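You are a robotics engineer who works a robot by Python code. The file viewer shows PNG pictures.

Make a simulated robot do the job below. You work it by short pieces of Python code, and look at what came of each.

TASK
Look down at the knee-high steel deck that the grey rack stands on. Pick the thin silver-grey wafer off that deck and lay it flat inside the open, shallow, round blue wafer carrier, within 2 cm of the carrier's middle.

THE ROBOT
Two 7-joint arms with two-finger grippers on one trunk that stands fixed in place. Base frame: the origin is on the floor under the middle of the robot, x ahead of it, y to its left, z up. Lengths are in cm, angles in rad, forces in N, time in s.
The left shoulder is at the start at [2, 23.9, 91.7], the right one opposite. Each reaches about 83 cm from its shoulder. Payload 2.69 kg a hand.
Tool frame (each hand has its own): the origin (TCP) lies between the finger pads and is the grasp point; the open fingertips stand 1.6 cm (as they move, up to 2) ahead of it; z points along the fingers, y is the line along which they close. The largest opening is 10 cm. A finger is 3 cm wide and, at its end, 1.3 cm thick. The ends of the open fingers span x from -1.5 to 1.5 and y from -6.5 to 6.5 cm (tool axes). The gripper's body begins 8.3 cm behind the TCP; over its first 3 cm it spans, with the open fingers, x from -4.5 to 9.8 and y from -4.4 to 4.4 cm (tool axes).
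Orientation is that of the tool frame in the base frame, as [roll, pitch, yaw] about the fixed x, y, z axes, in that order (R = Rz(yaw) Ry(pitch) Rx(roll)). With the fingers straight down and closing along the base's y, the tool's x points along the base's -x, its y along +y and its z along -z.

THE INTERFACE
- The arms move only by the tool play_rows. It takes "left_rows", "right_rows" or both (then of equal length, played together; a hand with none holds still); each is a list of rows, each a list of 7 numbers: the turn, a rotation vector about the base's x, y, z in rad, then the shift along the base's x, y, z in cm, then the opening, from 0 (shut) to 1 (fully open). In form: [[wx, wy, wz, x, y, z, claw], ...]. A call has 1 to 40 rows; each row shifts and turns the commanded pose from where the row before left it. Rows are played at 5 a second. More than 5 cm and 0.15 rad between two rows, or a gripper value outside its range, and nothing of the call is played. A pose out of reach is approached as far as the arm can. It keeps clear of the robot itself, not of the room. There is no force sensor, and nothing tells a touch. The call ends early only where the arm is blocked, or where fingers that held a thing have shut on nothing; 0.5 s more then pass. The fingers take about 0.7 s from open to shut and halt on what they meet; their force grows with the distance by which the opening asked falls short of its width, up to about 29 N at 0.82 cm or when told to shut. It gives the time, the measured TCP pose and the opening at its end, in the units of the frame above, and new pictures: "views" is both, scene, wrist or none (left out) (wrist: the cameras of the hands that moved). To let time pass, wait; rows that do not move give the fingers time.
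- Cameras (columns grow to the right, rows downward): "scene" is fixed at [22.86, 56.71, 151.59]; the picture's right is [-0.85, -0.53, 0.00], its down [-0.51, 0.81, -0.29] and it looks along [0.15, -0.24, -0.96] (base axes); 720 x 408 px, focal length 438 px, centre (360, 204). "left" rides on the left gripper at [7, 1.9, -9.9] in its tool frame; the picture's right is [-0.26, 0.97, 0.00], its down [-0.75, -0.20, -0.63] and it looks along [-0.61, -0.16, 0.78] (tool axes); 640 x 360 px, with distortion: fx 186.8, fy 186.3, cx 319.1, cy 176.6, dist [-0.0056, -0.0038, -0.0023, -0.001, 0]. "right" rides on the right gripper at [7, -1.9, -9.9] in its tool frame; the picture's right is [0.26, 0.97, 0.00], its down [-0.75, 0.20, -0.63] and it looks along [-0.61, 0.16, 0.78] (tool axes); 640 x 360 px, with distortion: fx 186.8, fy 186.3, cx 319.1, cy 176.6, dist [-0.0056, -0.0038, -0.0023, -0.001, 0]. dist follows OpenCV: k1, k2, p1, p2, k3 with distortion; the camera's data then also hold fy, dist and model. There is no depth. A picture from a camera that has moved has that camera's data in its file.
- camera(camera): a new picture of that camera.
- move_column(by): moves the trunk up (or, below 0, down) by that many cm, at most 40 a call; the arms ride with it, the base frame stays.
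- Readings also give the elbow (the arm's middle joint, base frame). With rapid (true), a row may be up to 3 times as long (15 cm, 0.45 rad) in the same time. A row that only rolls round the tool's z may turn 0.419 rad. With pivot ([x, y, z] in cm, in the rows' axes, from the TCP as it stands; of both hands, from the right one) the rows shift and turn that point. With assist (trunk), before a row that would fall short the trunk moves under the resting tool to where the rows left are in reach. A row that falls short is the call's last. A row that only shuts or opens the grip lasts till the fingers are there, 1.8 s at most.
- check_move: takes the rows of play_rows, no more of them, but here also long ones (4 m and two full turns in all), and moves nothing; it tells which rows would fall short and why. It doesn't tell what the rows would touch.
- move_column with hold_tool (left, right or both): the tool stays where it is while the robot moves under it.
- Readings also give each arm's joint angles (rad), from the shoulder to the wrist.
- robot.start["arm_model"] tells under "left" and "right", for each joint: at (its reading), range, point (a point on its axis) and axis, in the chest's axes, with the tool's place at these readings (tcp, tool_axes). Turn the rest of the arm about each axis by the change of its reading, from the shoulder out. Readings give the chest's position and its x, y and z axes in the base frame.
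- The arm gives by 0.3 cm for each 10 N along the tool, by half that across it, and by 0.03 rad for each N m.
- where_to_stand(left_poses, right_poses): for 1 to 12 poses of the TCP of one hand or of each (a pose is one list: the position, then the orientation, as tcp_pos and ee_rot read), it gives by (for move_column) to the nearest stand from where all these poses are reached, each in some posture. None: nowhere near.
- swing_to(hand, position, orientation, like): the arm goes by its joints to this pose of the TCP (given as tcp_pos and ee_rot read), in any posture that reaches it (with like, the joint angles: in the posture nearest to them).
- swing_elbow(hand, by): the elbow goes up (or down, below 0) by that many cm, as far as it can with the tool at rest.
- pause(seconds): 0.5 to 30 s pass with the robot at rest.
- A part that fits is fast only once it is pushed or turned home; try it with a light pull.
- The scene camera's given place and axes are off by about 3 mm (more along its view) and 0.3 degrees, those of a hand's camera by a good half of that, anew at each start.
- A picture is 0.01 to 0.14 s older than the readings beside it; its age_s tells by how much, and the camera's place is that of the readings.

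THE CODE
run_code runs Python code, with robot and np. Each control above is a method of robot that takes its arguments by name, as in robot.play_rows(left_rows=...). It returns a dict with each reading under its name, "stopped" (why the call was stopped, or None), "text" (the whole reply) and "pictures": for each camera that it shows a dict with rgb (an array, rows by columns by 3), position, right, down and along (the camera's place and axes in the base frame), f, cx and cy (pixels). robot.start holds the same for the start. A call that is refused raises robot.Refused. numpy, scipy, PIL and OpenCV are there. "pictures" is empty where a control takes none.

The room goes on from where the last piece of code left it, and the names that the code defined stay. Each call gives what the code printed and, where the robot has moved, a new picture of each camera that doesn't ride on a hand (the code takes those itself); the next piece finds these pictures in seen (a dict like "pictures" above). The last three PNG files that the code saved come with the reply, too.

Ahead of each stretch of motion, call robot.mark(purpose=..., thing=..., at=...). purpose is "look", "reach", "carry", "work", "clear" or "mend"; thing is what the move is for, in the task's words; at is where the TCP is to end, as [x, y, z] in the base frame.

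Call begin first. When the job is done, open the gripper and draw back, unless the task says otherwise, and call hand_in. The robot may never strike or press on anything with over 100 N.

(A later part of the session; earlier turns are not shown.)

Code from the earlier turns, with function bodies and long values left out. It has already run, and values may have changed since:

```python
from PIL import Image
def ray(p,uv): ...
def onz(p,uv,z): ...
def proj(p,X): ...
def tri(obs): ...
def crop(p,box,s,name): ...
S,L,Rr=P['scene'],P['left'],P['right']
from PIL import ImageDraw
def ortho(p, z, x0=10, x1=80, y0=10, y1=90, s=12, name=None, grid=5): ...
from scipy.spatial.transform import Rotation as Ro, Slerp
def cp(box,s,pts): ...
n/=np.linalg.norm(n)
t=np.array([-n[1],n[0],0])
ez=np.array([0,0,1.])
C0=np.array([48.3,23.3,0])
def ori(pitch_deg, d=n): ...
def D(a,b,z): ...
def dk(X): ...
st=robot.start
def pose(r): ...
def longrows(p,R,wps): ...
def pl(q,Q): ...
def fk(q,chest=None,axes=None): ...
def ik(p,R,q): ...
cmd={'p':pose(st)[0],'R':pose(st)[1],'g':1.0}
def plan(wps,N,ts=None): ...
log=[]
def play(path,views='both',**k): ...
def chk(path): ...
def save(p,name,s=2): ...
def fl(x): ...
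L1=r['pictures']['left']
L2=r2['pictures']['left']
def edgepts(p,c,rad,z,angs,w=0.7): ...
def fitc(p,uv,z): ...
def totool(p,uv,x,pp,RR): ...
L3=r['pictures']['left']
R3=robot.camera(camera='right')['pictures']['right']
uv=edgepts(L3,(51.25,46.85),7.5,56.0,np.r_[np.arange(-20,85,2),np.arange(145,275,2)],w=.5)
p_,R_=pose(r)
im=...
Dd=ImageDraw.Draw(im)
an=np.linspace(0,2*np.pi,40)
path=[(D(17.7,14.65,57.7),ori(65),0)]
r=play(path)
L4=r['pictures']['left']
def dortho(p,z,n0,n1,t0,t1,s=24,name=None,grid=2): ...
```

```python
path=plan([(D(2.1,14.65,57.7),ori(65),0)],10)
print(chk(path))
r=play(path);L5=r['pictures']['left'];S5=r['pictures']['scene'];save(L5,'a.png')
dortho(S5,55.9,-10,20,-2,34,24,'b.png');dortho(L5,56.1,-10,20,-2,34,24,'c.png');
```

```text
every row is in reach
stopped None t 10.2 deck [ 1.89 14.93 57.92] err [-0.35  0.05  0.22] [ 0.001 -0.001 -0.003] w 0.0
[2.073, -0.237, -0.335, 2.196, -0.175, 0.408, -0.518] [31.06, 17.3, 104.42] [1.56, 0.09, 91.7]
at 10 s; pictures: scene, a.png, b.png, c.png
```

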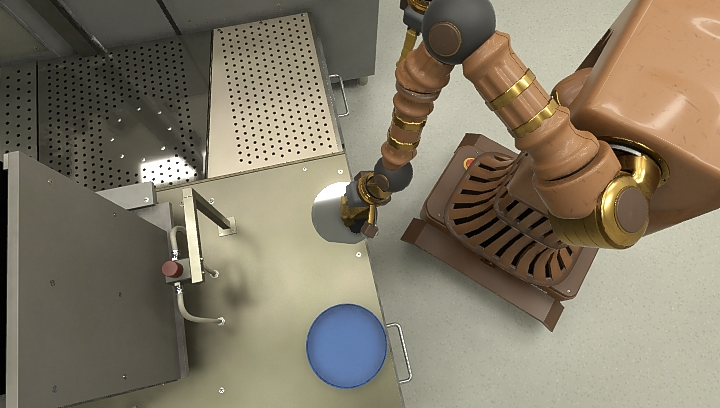

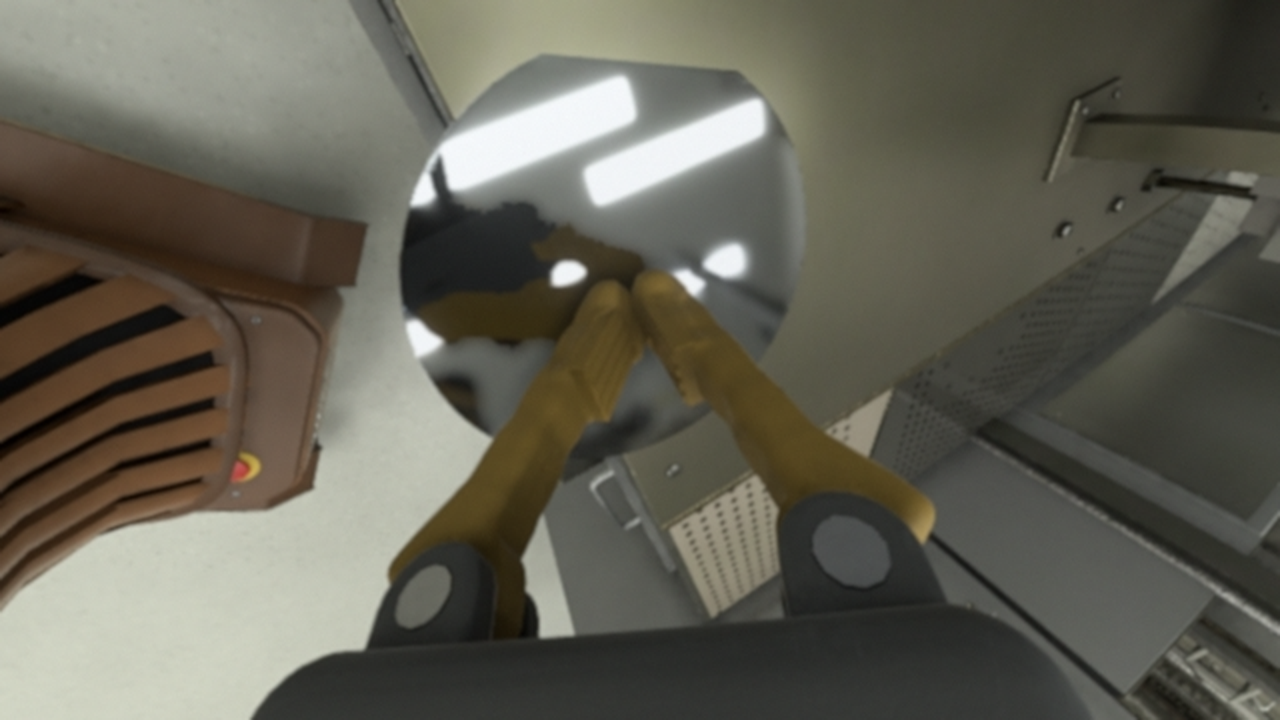

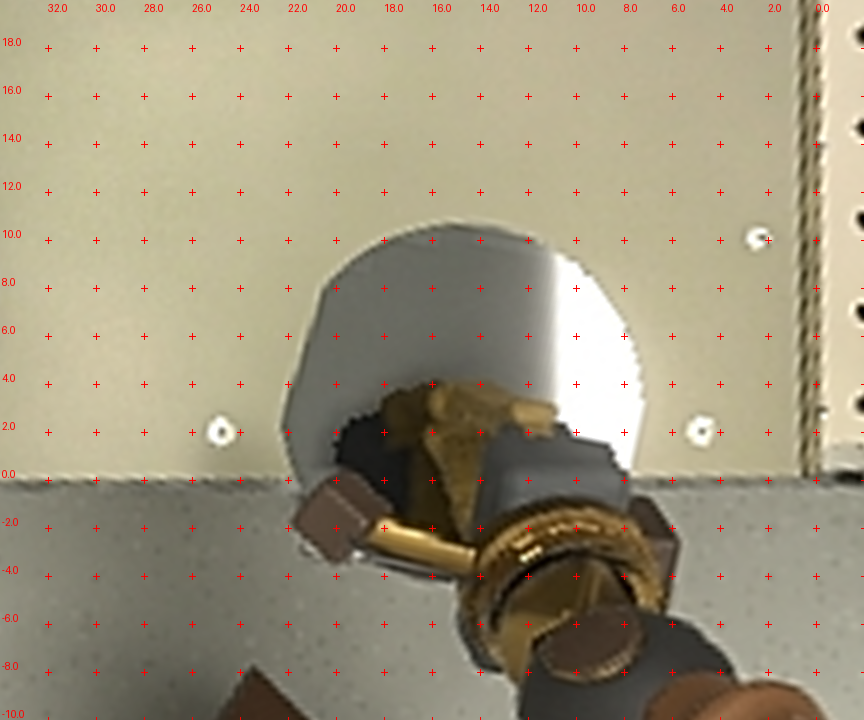

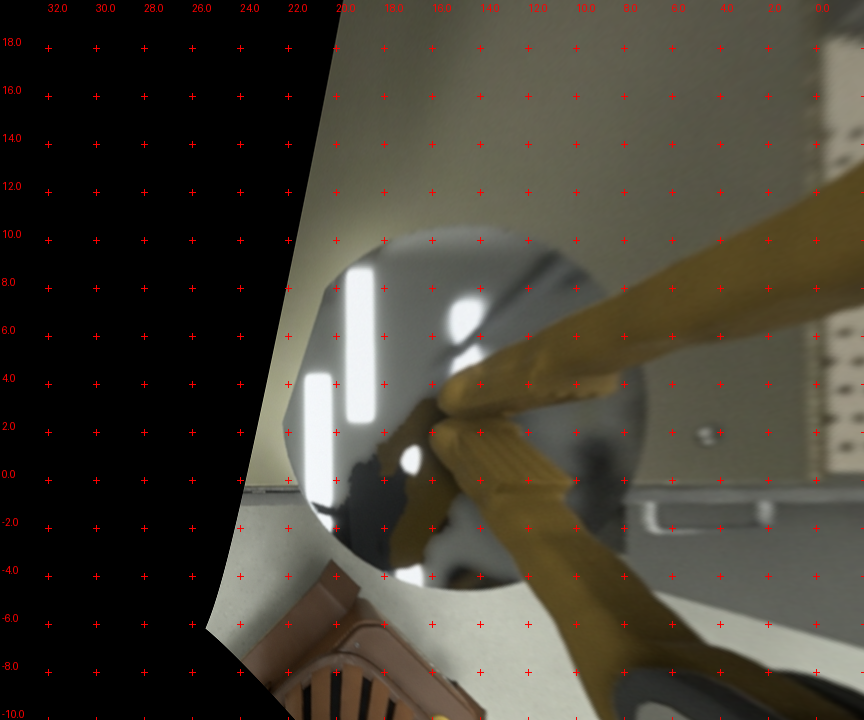

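```python
def hd(deg): a=np.radians(deg);return np.array([np.cos(a),np.sin(a),0])
W=D(3.05,14.7,56.0);CC=D(8.48,42.8,55.9)
def full(h1,h2,pp):
    d1,d2=hd(h1),hd(h2)
    return [(D(1.6,14.65,60),ori(62),0),(D(-5,14.7,61.5),ori(38,d1),.15),(W-d1*12+ez*2.5,ori(14,d1),.33),(W-d1*11.5,ori(pp,d1),.35),(W-d1*7.2,ori(pp,d1),.35),(W-d1*7.2+ez*5,ori(pp,d1),0),(CC-d2*7.2+ez*7,ori(pp+5,d2),0),(CC-d2*7+ez*3,ori(pp+12,d2),0),(CC-d2*8+ez*4,ori(45,d2),.3),(CC-d2*12+ez*12,ori(45,d2),.6)]
for h1,h2,pp in [(44.5,44.5,0),(44.5,55,0),(44.5,65,0),(44.5,55,5),(50,60,5)]:
    w=full(h1,h2,pp);print(h1,h2,pp,chk(w))
    q=np.array(r['left_joint angles']);prev=(cmd['p'],cmd['R'])
    for p_,R_,g in w:
        for u in (.33,.66,1):
            q,e=ik(prev[0]+(p_-prev[0])*u,Slerp([0,1],Ro.concatenate([prev[1],R_]))(u),q)
        prev=(p_,R_);print('   ',q.round(2),round(e,2),fk(q)[2][3].round(0))
```

```text
44.5 44.5 0 left hand would fall short: row 10 (row 10: joint 4 at its end (1 is at the shoulder); short by 6.6 cm and 0.0 rad; the last pose is in reach with the trunk moved by 10.0 cm; with assist the robot looks for a place from which the rows are in reach)
    [ 2.1  -0.29 -0.34  2.2  -0.14  0.38 -0.51] 0.0 [ 30.  16. 105.]
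    [ 2.03 -0.4   0.01  2.41  0.8   1.01 -1.04] 0.0 [ 30.  11. 102.]
    [ 1.6  -0.4   0.13  2.19  1.18  1.67 -1.07] 0.0 [32. 11. 90.]
    [ 1.37 -0.4   0.03  1.93  1.27  1.87 -1.09] 0.0 [30. 11. 83.]
    [ 1.4  -0.35 -0.04  1.9   1.18  1.79 -1.13] 0.0 [31. 13. 84.]
    [ 1.55 -0.36  0.01  2.08  1.2   1.79 -1.09] 0.0 [32. 12. 88.]
    [ 1.16  0.14 -0.55  2.26  0.74  1.98 -0.4 ] 0.0 [30. 30. 77.]
    [ 1.12  0.11 -0.55  2.21  0.64  1.87 -0.45] 0.0 [30. 29. 76.]
    [ 1.26  0.02 -0.94  2.43 -0.13  1.65 -0.27] 0.0 [32. 27. 80.]
    [ 0.39 -0.07 -1.53  2.51  0.26  1.97  0.78] 3.81 [14. 25. 62.]
44.5 55 0 left hand would fall short: row 10 (row 10: joint 4 at its end (1 is at the shoulder); short by 7.8 cm and 0.0 rad; the last pose is in reach with the trunk moved by 15.0 cm; with assist the robot looks for a place from which the rows are in reach)
    [ 2.1  -0.29 -0.34  2.2  -0.14  0.38 -0.51] 0.0 [ 30.  16. 105.]
    [ 2.03 -0.4   0.01  2.41  0.8   1.01 -1.04] 0.0 [ 30.  11. 102.]
    [ 1.6  -0.4   0.13  2.19  1.18  1.67 -1.07] 0.0 [32. 11. 90.]
    [ 1.37 -0.4   0.03  1.93  1.27  1.87 -1.09] 0.0 [30. 11. 83.]
    [ 1.4  -0.35 -0.04  1.9   1.18  1.79 -1.13] 0.0 [31. 13. 84.]
    [ 1.55 -0.36  0.01  2.08  1.2   1.79 -1.09] 0.0 [32. 12. 88.]
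    [ 1.31  0.1  -0.45  2.3   0.82  1.81 -0.52] 0.0 [32. 28. 81.]
    [ 1.28  0.1  -0.45  2.24  0.72  1.71 -0.56] 0.0 [32. 28. 80.]
    [ 1.56  0.07 -0.77  2.46 -0.1   1.37 -0.44] 0.0 [34. 28. 89.]
    [-0.07 -0.05 -2.04  2.51  0.15  1.7   1.51] 4.96 [ 1. 25. 59.]
44.5 65 0 left hand would fall short: row 10 (row 10: joint 4 at its end (1 is at the shoulder); short by 7.6 cm and 0.0 rad; the last pose is in reach with the trunk moved by 10.0 cm; with assist the robot looks for a place from which the rows are in reach)
    [ 2.1  -0.29 -0.34  2.2  -0.14  0.38 -0.51] 0.0 [ 30.  16. 105.]
    [ 2.03 -0.4   0.01  2.41  0.8   1.01 -1.04] 0.0 [ 30.  11. 102.]
    [ 1.6  -0.4   0.13  2.19  1.18  1.67 -1.07] 0.0 [32. 11. 90.]
    [ 1.37 -0.4   0.03  1.93  1.27  1.87 -1.09] 0.0 [30. 11. 83.]
    [ 1.4  -0.35 -0.04  1.9   1.18  1.79 -1.13] 0.0 [31. 13. 84.]
    [ 1.55 -0.36  0.01  2.08  1.2   1.79 -1.09] 0.0 [32. 12. 88.]
    [ 1.45  0.09 -0.36  2.29  0.93  1.65 -0.68] 0.0 [33. 28. 85.]
    [ 1.42  0.1  -0.35  2.23  0.83  1.57 -0.7 ] 0.0 [33. 28. 84.]
    [ 1.81  0.18 -0.6   2.46  0.08  1.13 -0.68] 0.0 [33. 32. 97.]
    [ 1.43 -0.4  -1.16  2.51 -0.41  1.06  0.3 ] 3.62 [32. 14. 86.]
44.5 55 5 left hand would fall short: row 10 (row 10: joint 4 at its end (1 is at the shoulder); short by 7.8 cm and 0.0 rad; the last pose is in reach with the trunk moved by 15.0 cm; with assist the robot looks for a place from which the rows are in reach)
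    [ 2.1  -0.29 -0.34  2.2  -0.14  0.38 -0.51] 0.0 [ 30.  16. 105.]
    [ 2.03 -0.4   0.01  2.41  0.8   1.01 -1.04] 0.0 [ 30.  11. 102.]
    [ 1.6  -0.4   0.13  2.19  1.18  1.67 -1.07] 0.0 [32. 11. 90.]
    [ 1.42 -0.4   0.05  1.99  1.23  1.79 -1.09] 0.0 [31. 11. 84.]
    [ 1.45 -0.35 -0.02  1.97  1.14  1.72 -1.12] 0.0 [32. 13. 85.]
    [ 1.61 -0.36  0.03  2.14  1.16  1.72 -1.1 ] 0.0 [32. 13. 90.]
    [ 1.35  0.11 -0.48  2.35  0.71  1.78 -0.53] 0.0 [33. 29. 82.]
    [ 1.32  0.11 -0.48  2.29  0.61  1.68 -0.56] 0.0 [32. 29. 81.]
    [ 1.57  0.08 -0.76  2.46 -0.1   1.37 -0.46] 0.0 [34. 29. 90.]
    [-0.07 -0.05 -2.04  2.51  0.15  1.7   1.51] 4.96 [ 1. 25. 59.]
50 60 5 left hand would fall short: row 10 (row 10: joint 4 at its end (1 is at the shoulder); short by 7.9 cm and 0.0 rad; the last pose is in reach with the trunk moved by 15.0 cm; with assist the robot looks for a place from which the rows are in reach)
    [ 2.1  -0.29 -0.34  2.2  -0.14  0.38 -0.51] 0.0 [ 30.  16. 105.]
    [ 2.05 -0.4   0.04  2.37  0.94  0.95 -1.09] 0.0 [ 30.  11. 103.]
    [ 1.64 -0.4   0.18  2.12  1.28  1.61 -1.15] 0.0 [32. 11. 91.]
    [ 1.46 -0.4   0.1   1.93  1.31  1.75 -1.17] 0.0 [31. 11. 85.]
    [ 1.48 -0.34  0.03  1.91  1.23  1.68 -1.19] 0.0 [32. 13. 86.]
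    [ 1.64 -0.35  0.08  2.08  1.24  1.68 -1.17] 0.0 [32. 13. 91.]
    [ 1.43  0.1  -0.43  2.36  0.76  1.69 -0.6 ] 0.0 [33. 28. 84.]
    [ 1.4   0.11 -0.42  2.29  0.66  1.6  -0.63] 0.0 [33. 29. 84.]
    [ 1.7   0.13 -0.68  2.47 -0.02  1.24 -0.57] 0.0 [34. 30. 94.]
    [-0.03 -0.07 -2.19  2.51 -0.1   1.7   1.62] 4.49 [ 3. 24. 59.]
at 10 s; pictures: scene
```

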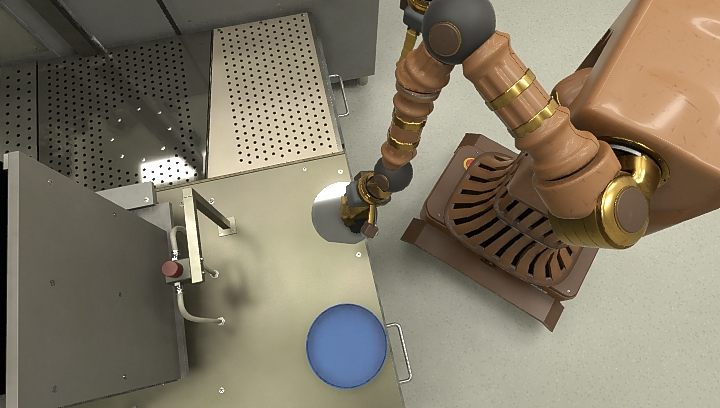

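```python
pre=W-n*10.6
robot.mark(purpose='reach',thing='wafer',at=fl(W-n*7.2))
r=robot.move_column(by=8.0);print(r['text'])
p_,R_=pose(r);print(dk(p_))
cmd['p']=cmd['p']+ez*8
path=plan([(D(-4.5,14.7,63.8),ori(40),.15),(D(-8,14.7,59),ori(13),.33),(pre,ori(0),.36)],14)
c=chk(path);print(c)
if c.startswith('every'):
    r=play(path);L6=r['pictures']['left'];S6=r['pictures']['scene'];save(L6,'a.png');dortho(S6,55.9,-20,15,-2,34,24,'b.png')
    R6=robot.camera(camera='right')['pictures']['right'];save(R6,'c.png')
```

```text
t: 12.5
left_tcp_pos: [39.15, 35.08, 65.89]
left_ee_rot: [2.708, -0.002, 2.346]
left_gripper_width: 0.0
left_joint angles: [2.072, -0.23, -0.33, 2.197, -0.166, 0.41, -0.534]
left_elbow: [31.17, 17.42, 112.55]
right_tcp_pos: [42.89, 3.27, 85.78]
right_ee_rot: [-3.141, -0.002, 3.141]
right_gripper_width: 10.02
right_joint angles: [2.009, 0.108, 1.264, 1.566, 2.004, 1.337, -1.801]
right_elbow: [31.8, -24.47, 113.0]
trunk travel left (down, up): [-22.4, 46.6]
chest position: [1.77, -0.08, 99.68]
chest axes: [[0.9998, 0.0, -0.0173], [0.0, 1.0, 0.0], [0.0173, 0.0, 0.9998]]
[ 1.73402942 14.81499382 65.89      ]
every row is in reach
stopped None t 17.1 deck [-7.86 14.92 55.97] err [-0.38 -0.06 -0.03] [ 0.001  0.004 -0.005] w 3.56
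[1.124, -0.271, 0.026, 1.628, 1.115, 1.946, -1.192] [28.43, 15.47, 83.95] [1.76, -0.08, 99.7]
at 17 s; pictures: scene, a.png, b.png, c.png
```

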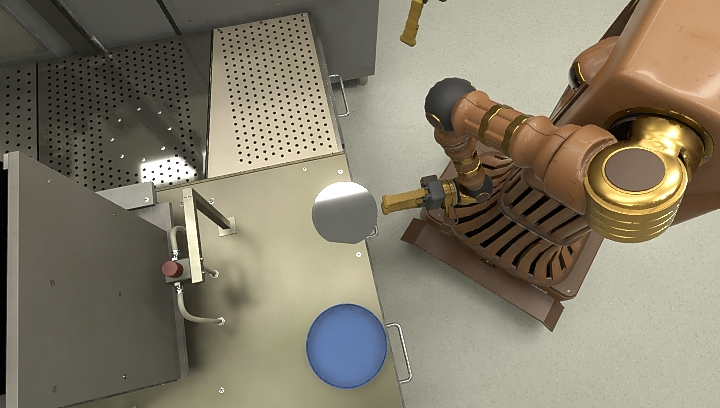

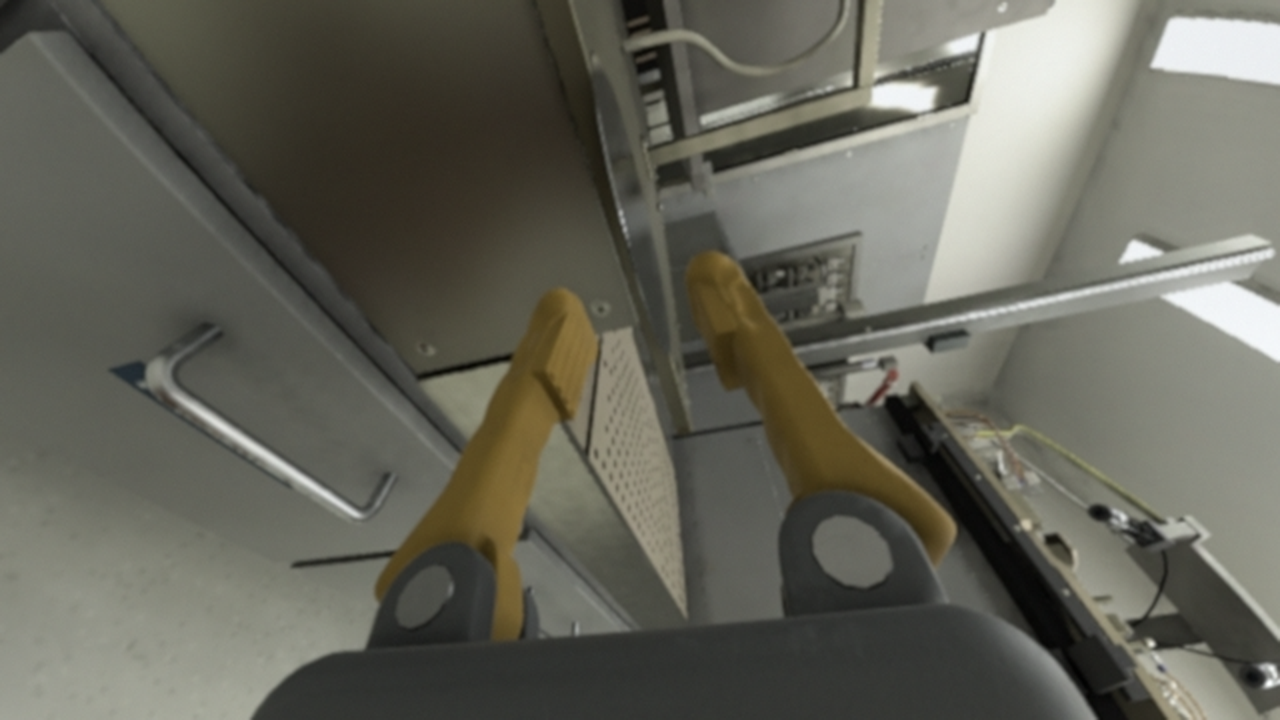

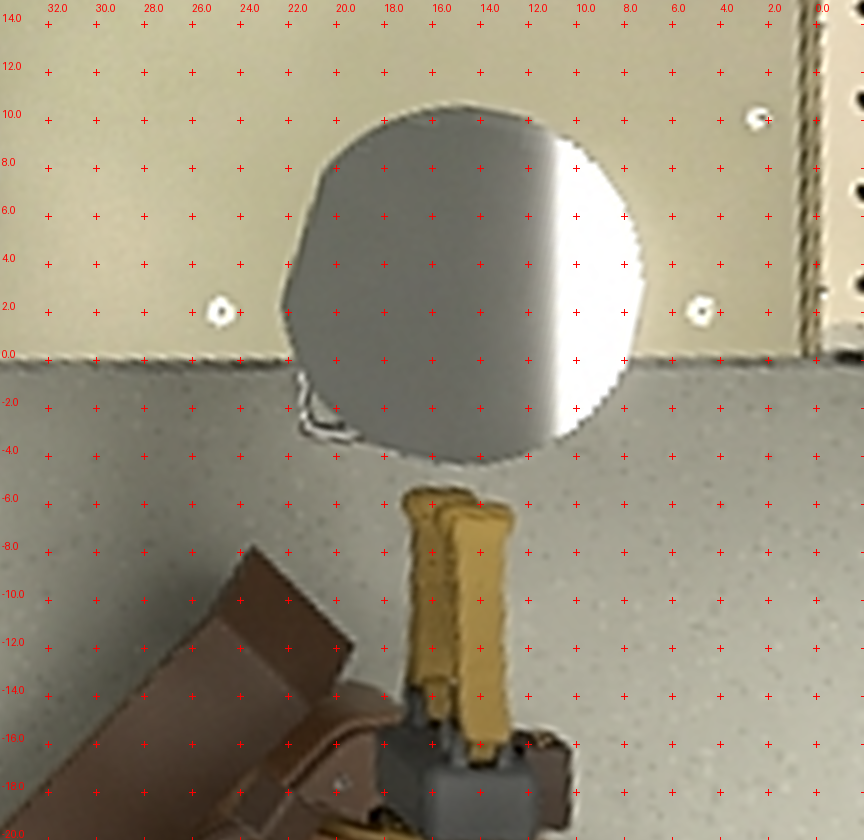

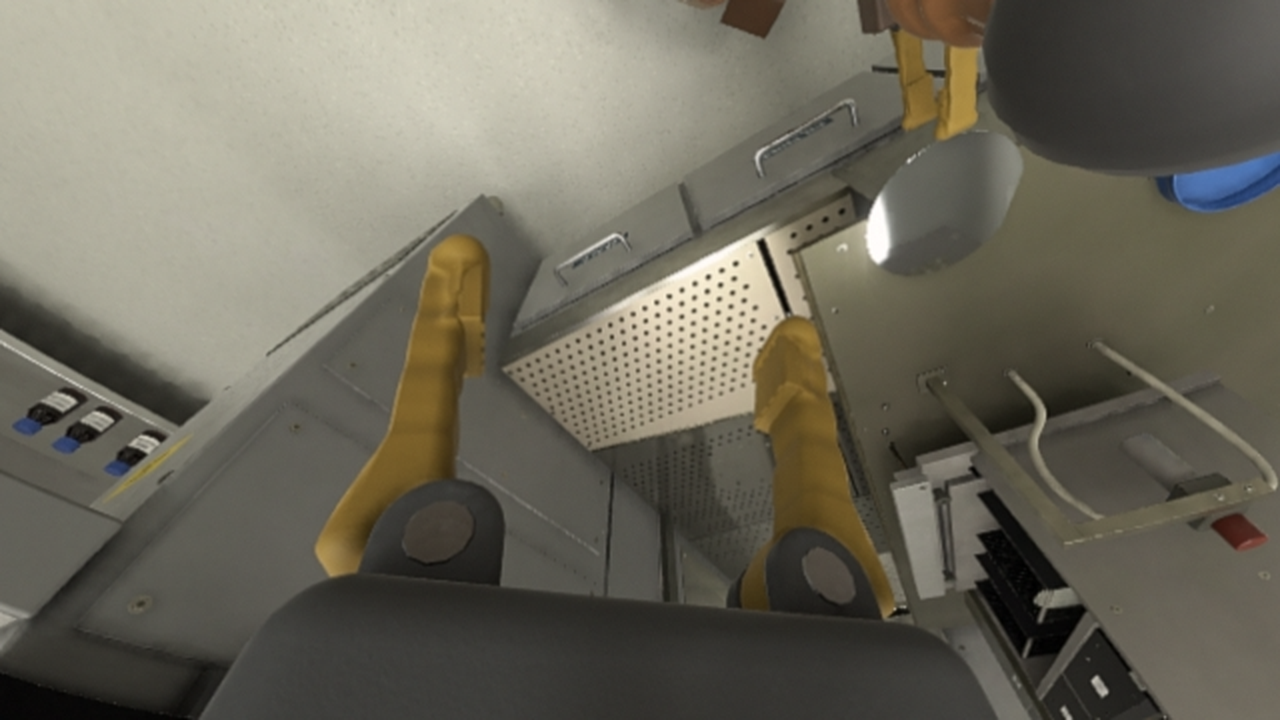

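```python
def overlay(p,box,s,curves,name,gain=1.0):
    im=Image.fromarray(p['rgb']).crop(box);im=im.resize((im.width*s,im.height*s),Image.BICUBIC).point(lambda v:min(255,int(v*gain)));Dd=ImageDraw.Draw(im)
    for X,col in curves:
        u=(proj(p,X)-box[:2]+.5)*s
        for a in u: Dd.ellipse([a[0]-1,a[1]-1,a[0]+1,a[1]+1],fill=col)
    im.save(name)
def circ(c,rad,e1=n,e2=t,N=120):
    a=np.linspace(0,2*np.pi,N);return c+rad*(np.cos(a)[:,None]*e1+np.sin(a)[:,None]*e2)
overlay(L6,(260,10,380,190),7,[(circ(D(3.05,14.7,56.0),7.5),'red'),(circ(D(3.05,14.7,55.7),7.5),'cyan')],'a.png',1.5)
crop(L6,(260,10,380,190),7,'b.png')
crop(R6,(570,65,640,115),14,'c.png')
```

```text
at 17 s; pictures: a.png, b.png, c.png
```

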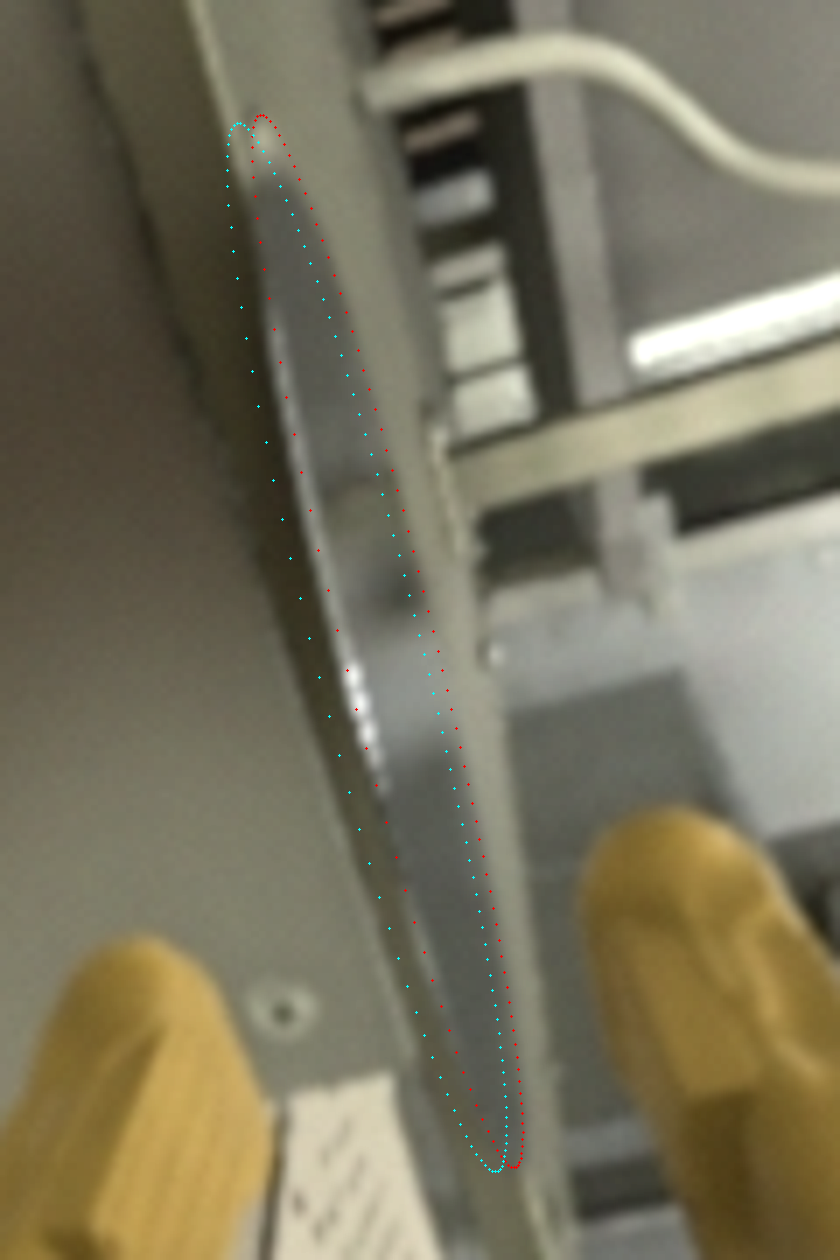

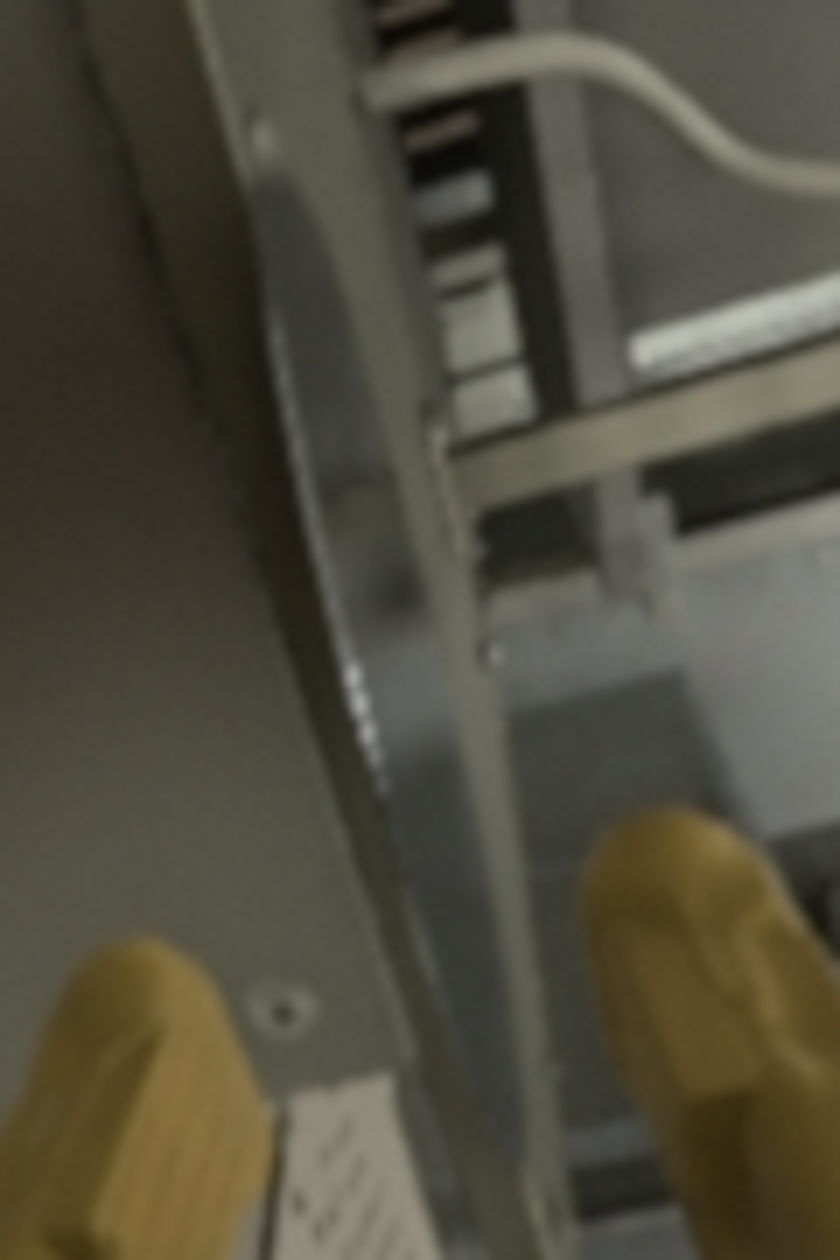

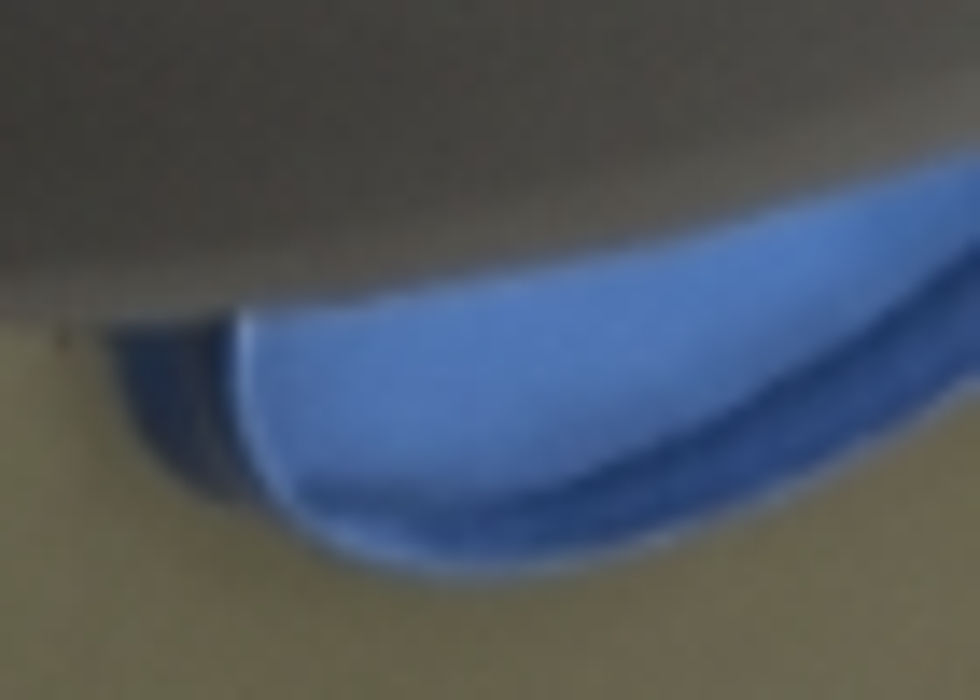

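```python
G=D(-3.9,14.5,55.93)
path=plan([(G,ori(0),.2)],5)+[(G,ori(0),.12),(G,ori(0),.05),(G,ori(0),0)]
c=chk(path);print(c)
if c.startswith('every'):
    r=play(path);L7=r['pictures']['left'];S7=r['pictures']['scene'];crop(L7,(240,10,400,230),5,'a.png');dortho(S7,55.9,-20,15,-2,34,24,'b.png')
```

```text
every row is in reach
stopped None t 19.9 deck [-4.07 14.59 55.96] err [-0.18 -0.06  0.03] [ 0.005  0.004 -0.004] w 0.09
[1.155, -0.234, -0.019, 1.602, 1.065, 1.874, -1.227] [29.81, 16.51, 84.87] [1.76, -0.08, 99.7]
at 20 s; pictures: scene, a.png, b.png
```

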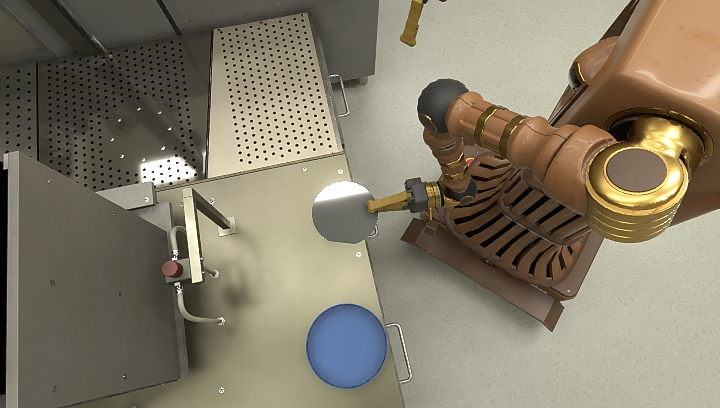

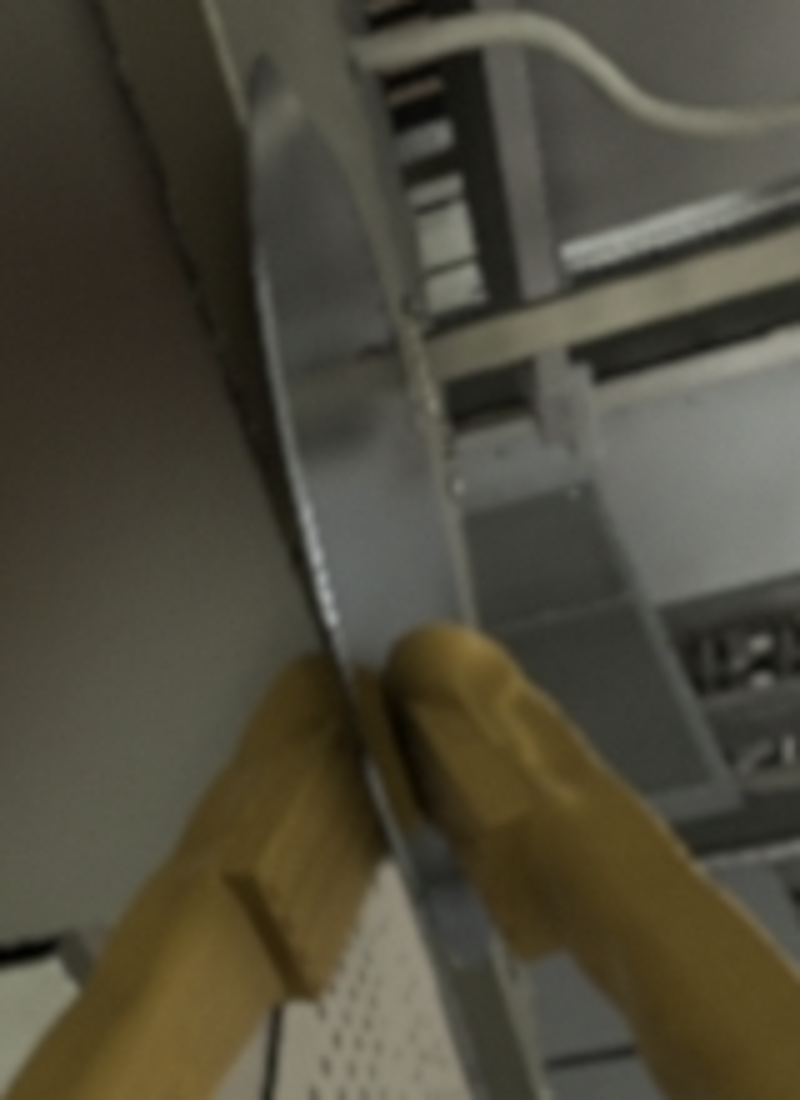

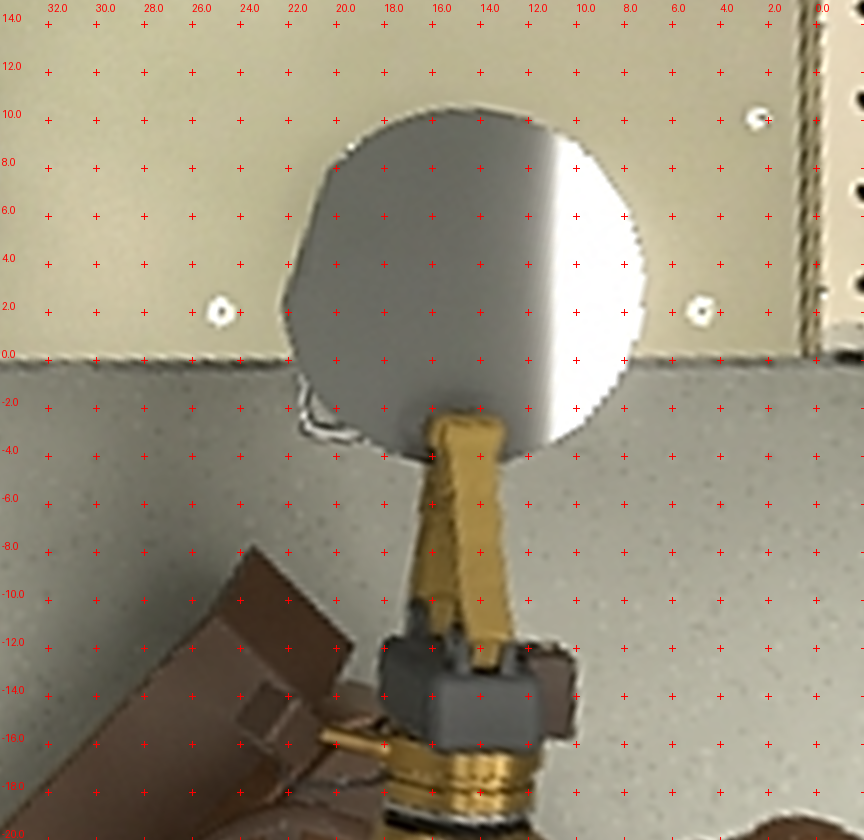

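```python
d2=hd(58)
robot.mark(purpose='carry',thing='wafer',at=fl(CC-d2*6.5+ez*3.3))
path=plan([(D(-3.8,14.6,59),ori(0),0),(D(-1.5,19.5,62.5),ori(0,hd(48)),0)],9)
c=chk(path);print(c)
if c.startswith('every'):
    r=play(path);L8=r['pictures']['left'];S8=r['pictures']['scene'];save(L8,'a.png')
    p_,R_=pose(r)
    def wafer(p_,R_,droop=0,cz=7.1,cx=0.1,y0=0.1):
        a=np.radians(droop);e1=np.array([0,-np.sin(a),np.cos(a)]);c=np.array([cx,y0,1.2])+e1*(cz-1.2)
        return p_+R_.apply(circ(c,7.5,e1,np.array([1.,0,0])))
    overlay(L8,(240,10,400,230),5,[(wafer(p_,R_,0),'red'),(wafer(p_,R_,10),'cyan')],'b.png',1.4)
    overlay(S8,(290,170,400,280),8,[(wafer(p_,R_,0),'red')],'c.png')
```

```text
every row is in reach
stopped None t 22.1 deck [-1.72 19.78 62.49] err [-0.35  0.05 -0.01] [-0.002  0.003 -0.004] w 0.09
[1.33, -0.155, -0.028, 1.916, 1.082, 1.894, -1.054] [32.12, 19.0, 89.42] [1.77, -0.08, 99.7]
at 22 s; pictures: scene, a.png, b.png, c.png
```

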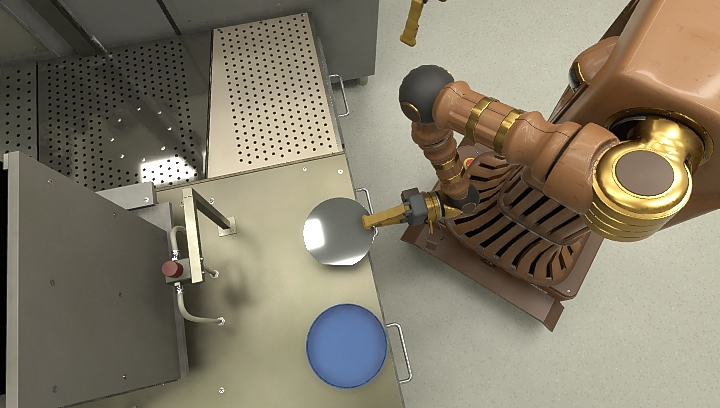

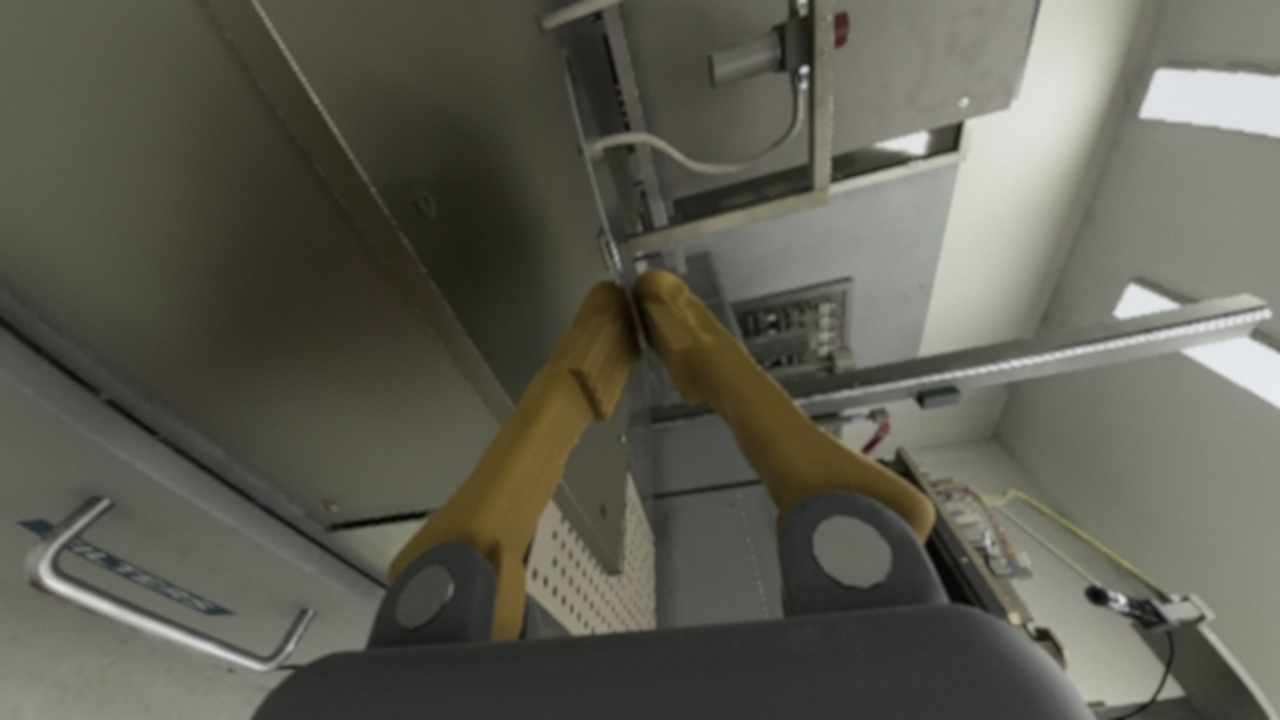

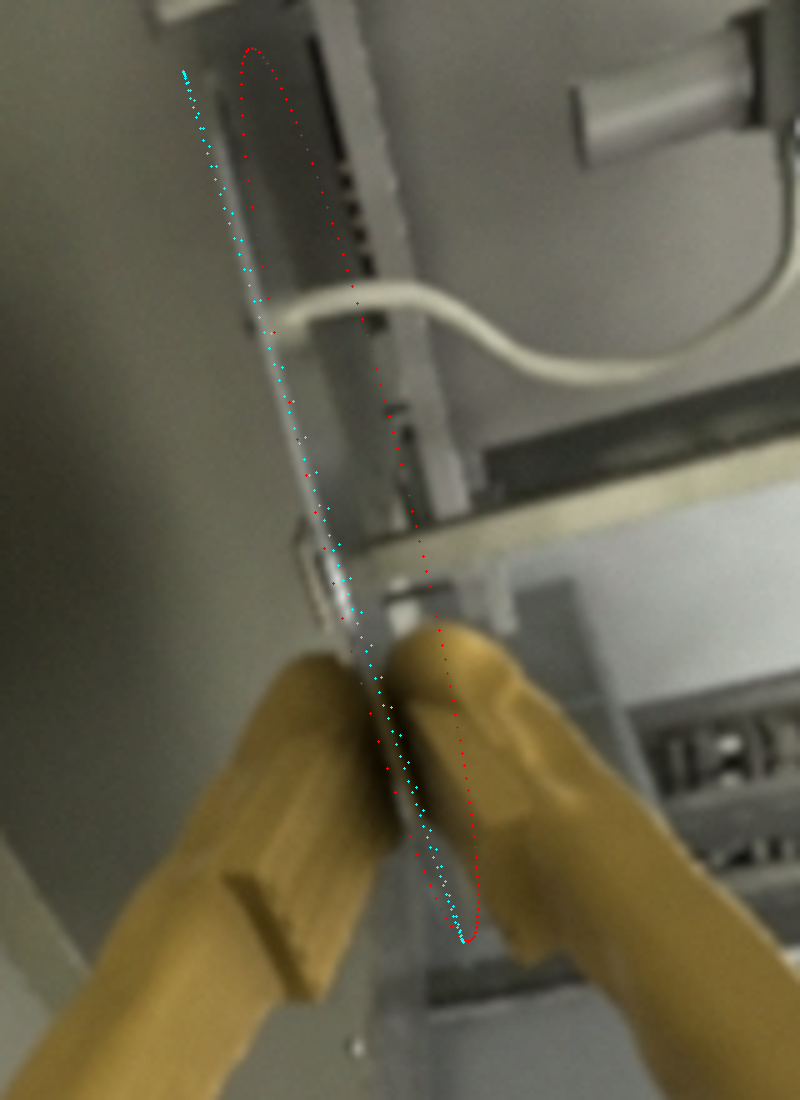

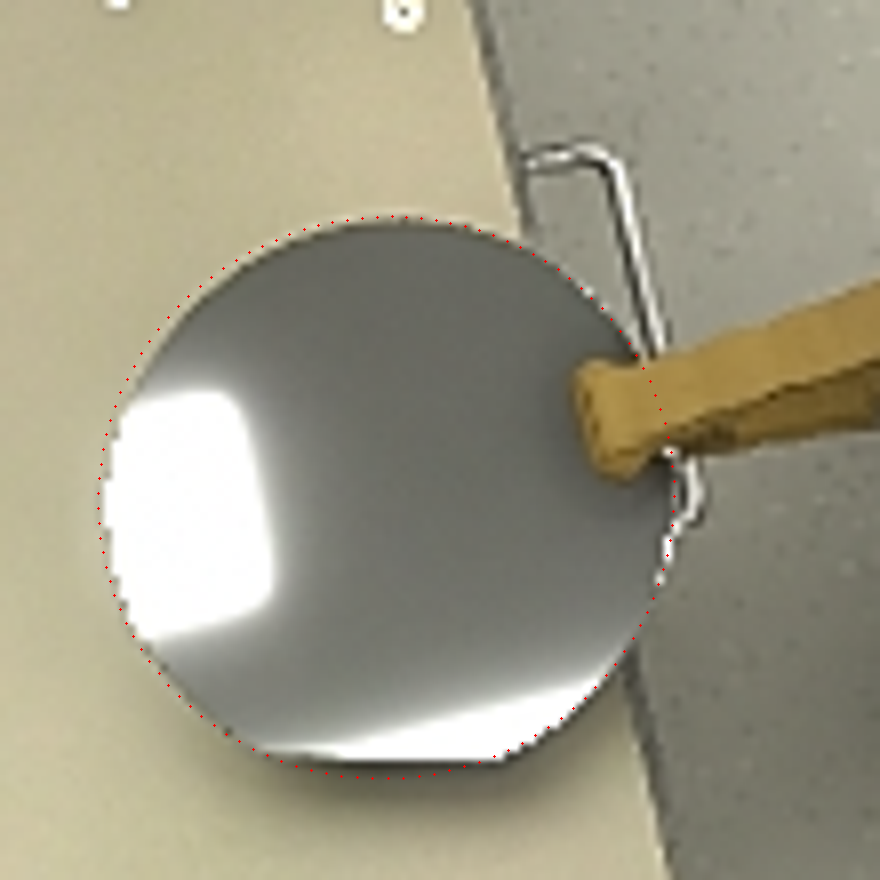

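```python
uv=edgepts(S8,CC[:2],8.35,57.55,np.arange(0,360,3),w=.3);print('carrier outer',fitc(S8,uv,57.55))
Sc=S8
H=CC-d2*6.7;H[2]=62.0
path=plan([(H,ori(3,d2),0)],13)
c=chk(path);print(c)
if c.startswith('every'):
    r=play(path);L9=r['pictures']['left'];S9=r['pictures']['scene'];save(L9,'a.png')
    p_,R_=pose(r)
    R9=robot.camera(camera='right')['pictures']['right'];crop(R9,(540,40,640,125),10,'b.png')
    overlay(S9,(295,280,405,400),8,[(wafer(p_,R_,6),'red')],'c.png')
```

```text
carrier outer (array([24.34, 59.72,  8.27]), np.float64(0.029))
every row is in reach
stopped None t 25.3 deck [ 1.7  41.62 62.01] err [-0.46  0.09  0.01] [-0.002  0.    -0.   ] w 0.09
[1.107, 0.101, -0.344, 1.974, 0.965, 1.723, -0.627] [29.46, 27.91, 82.93] [1.76, -0.07, 99.67]
at 25 s; pictures: scene, a.png, b.png, c.png
```

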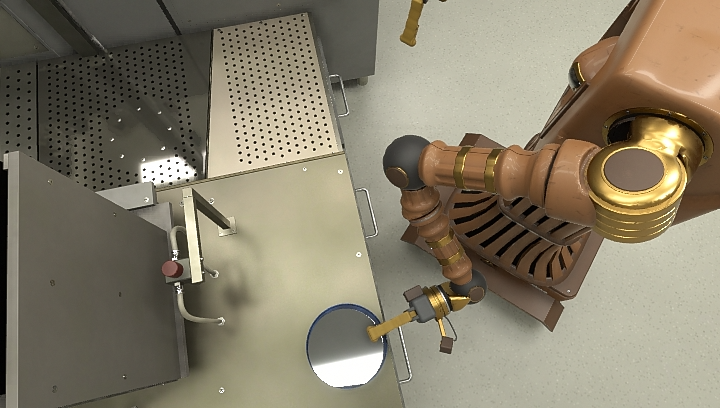

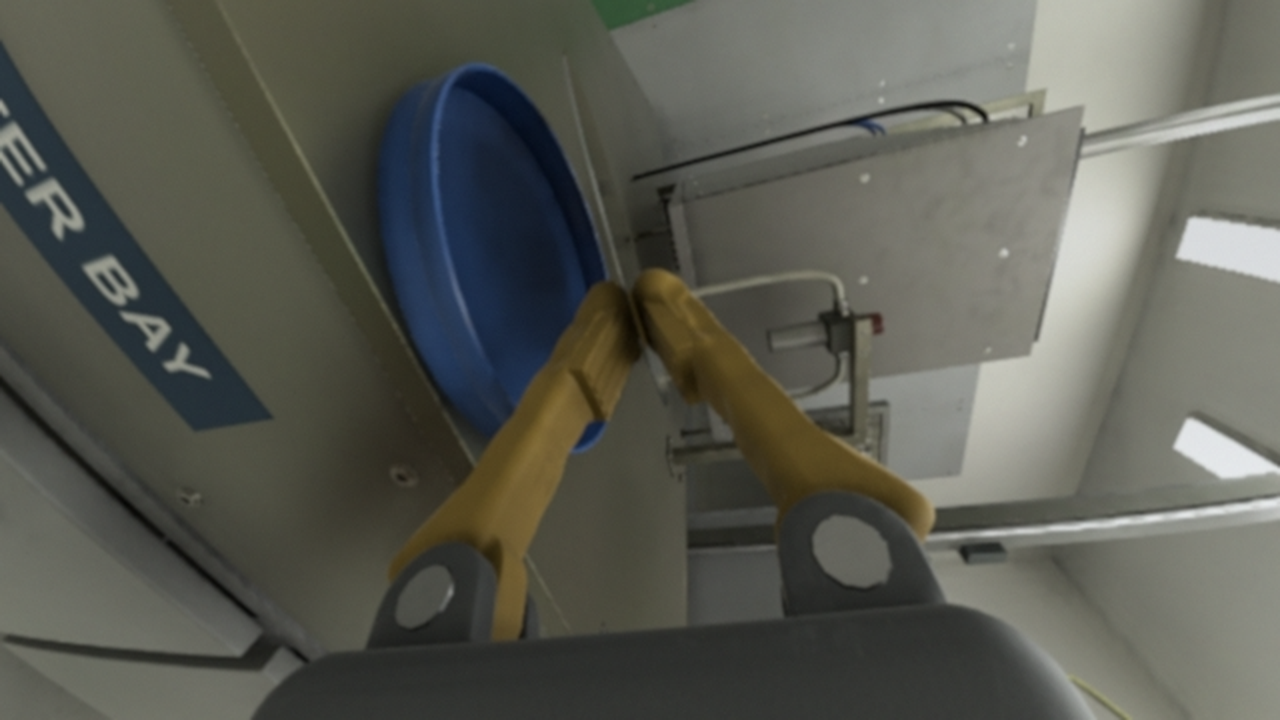

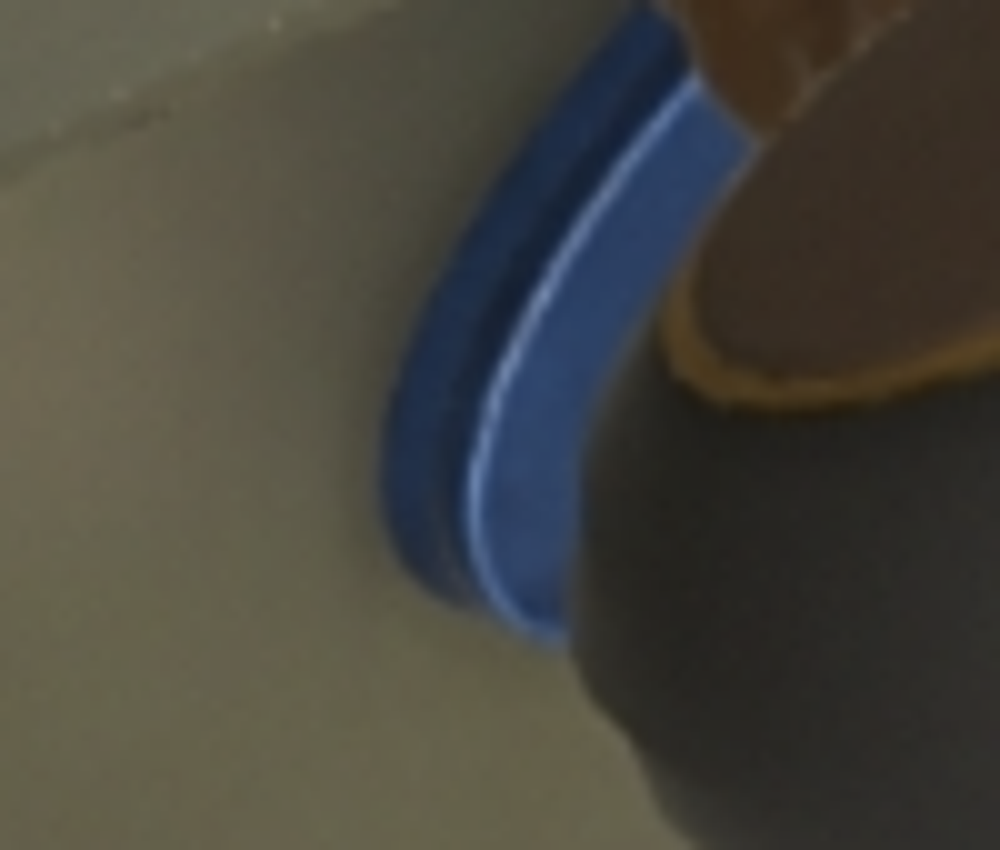

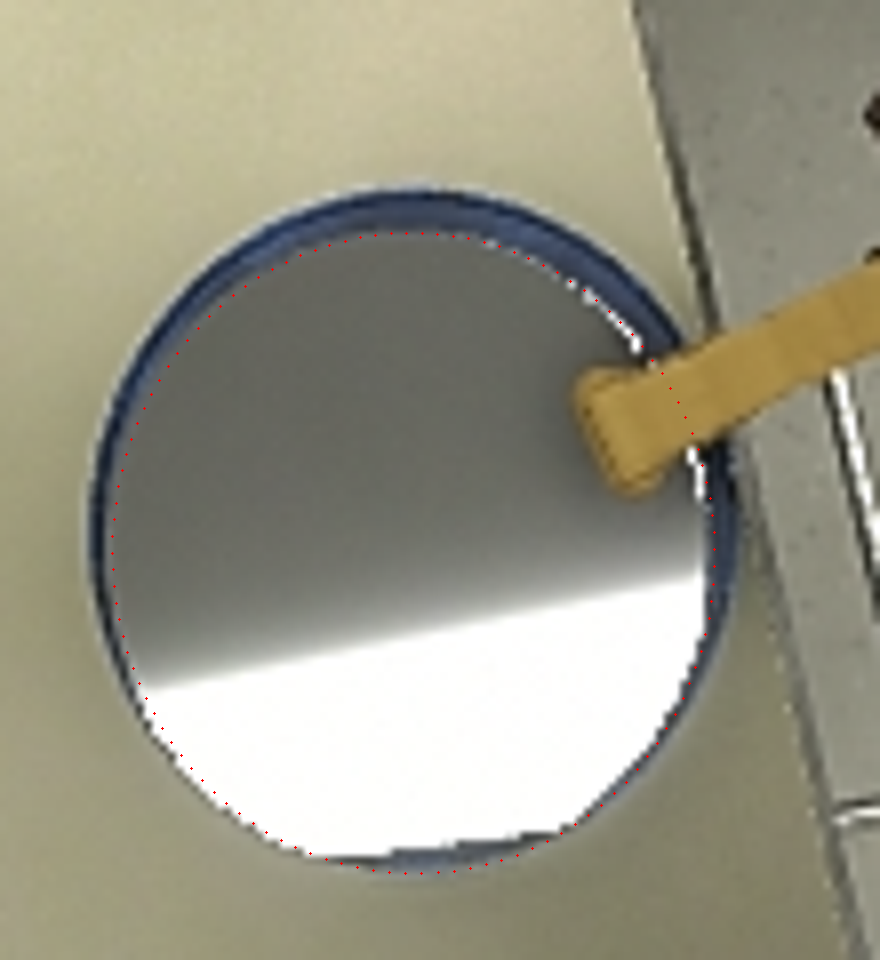

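```python
crop(L9,(180,20,340,240),6,'a.png')
im=Image.open('a.png').point(lambda v:min(255,int(v*1.7)));im.save('a.png')
uv=edgepts(S9,wafer(p_,R_,6).mean(0)[:2],7.5,61.1,np.arange(0,360,3),w=.3);print('wafer',fitc(S9,uv,61.1),wafer(p_,R_,6).mean(0))
# finger profile: resample hand pictures on the tool plane x=1.0 / 1.5
def toolortho(p,rr,x,s=60):
    pp,RR=pose(rr);q=dict(p);M=RR.as_matrix().T[[2,1,0]]
    q['position']=M@(p['position']-pp)
    for k in ('right','down','along'): q[k]=M@p[k]
    ortho(q,x,-10,3,-7.5,7.5,s,'tmp.png',grid=1);return np.array(Image.open('tmp.png'))
A=toolortho(L1,log[0],1.0,45);B=toolortho(L6,log[4],1.0,45);Cc=toolortho(L,st,1.0,45)
Image.fromarray(np.hstack([A,B,Cc])).save('b.png')
import os;os.remove('tmp.png')
```

```text
wafer (array([24.11, 60.11,  7.48]), np.float64(0.049)) [24.00416206 60.23571331 61.10114384]
at 25 s; pictures: a.png
```

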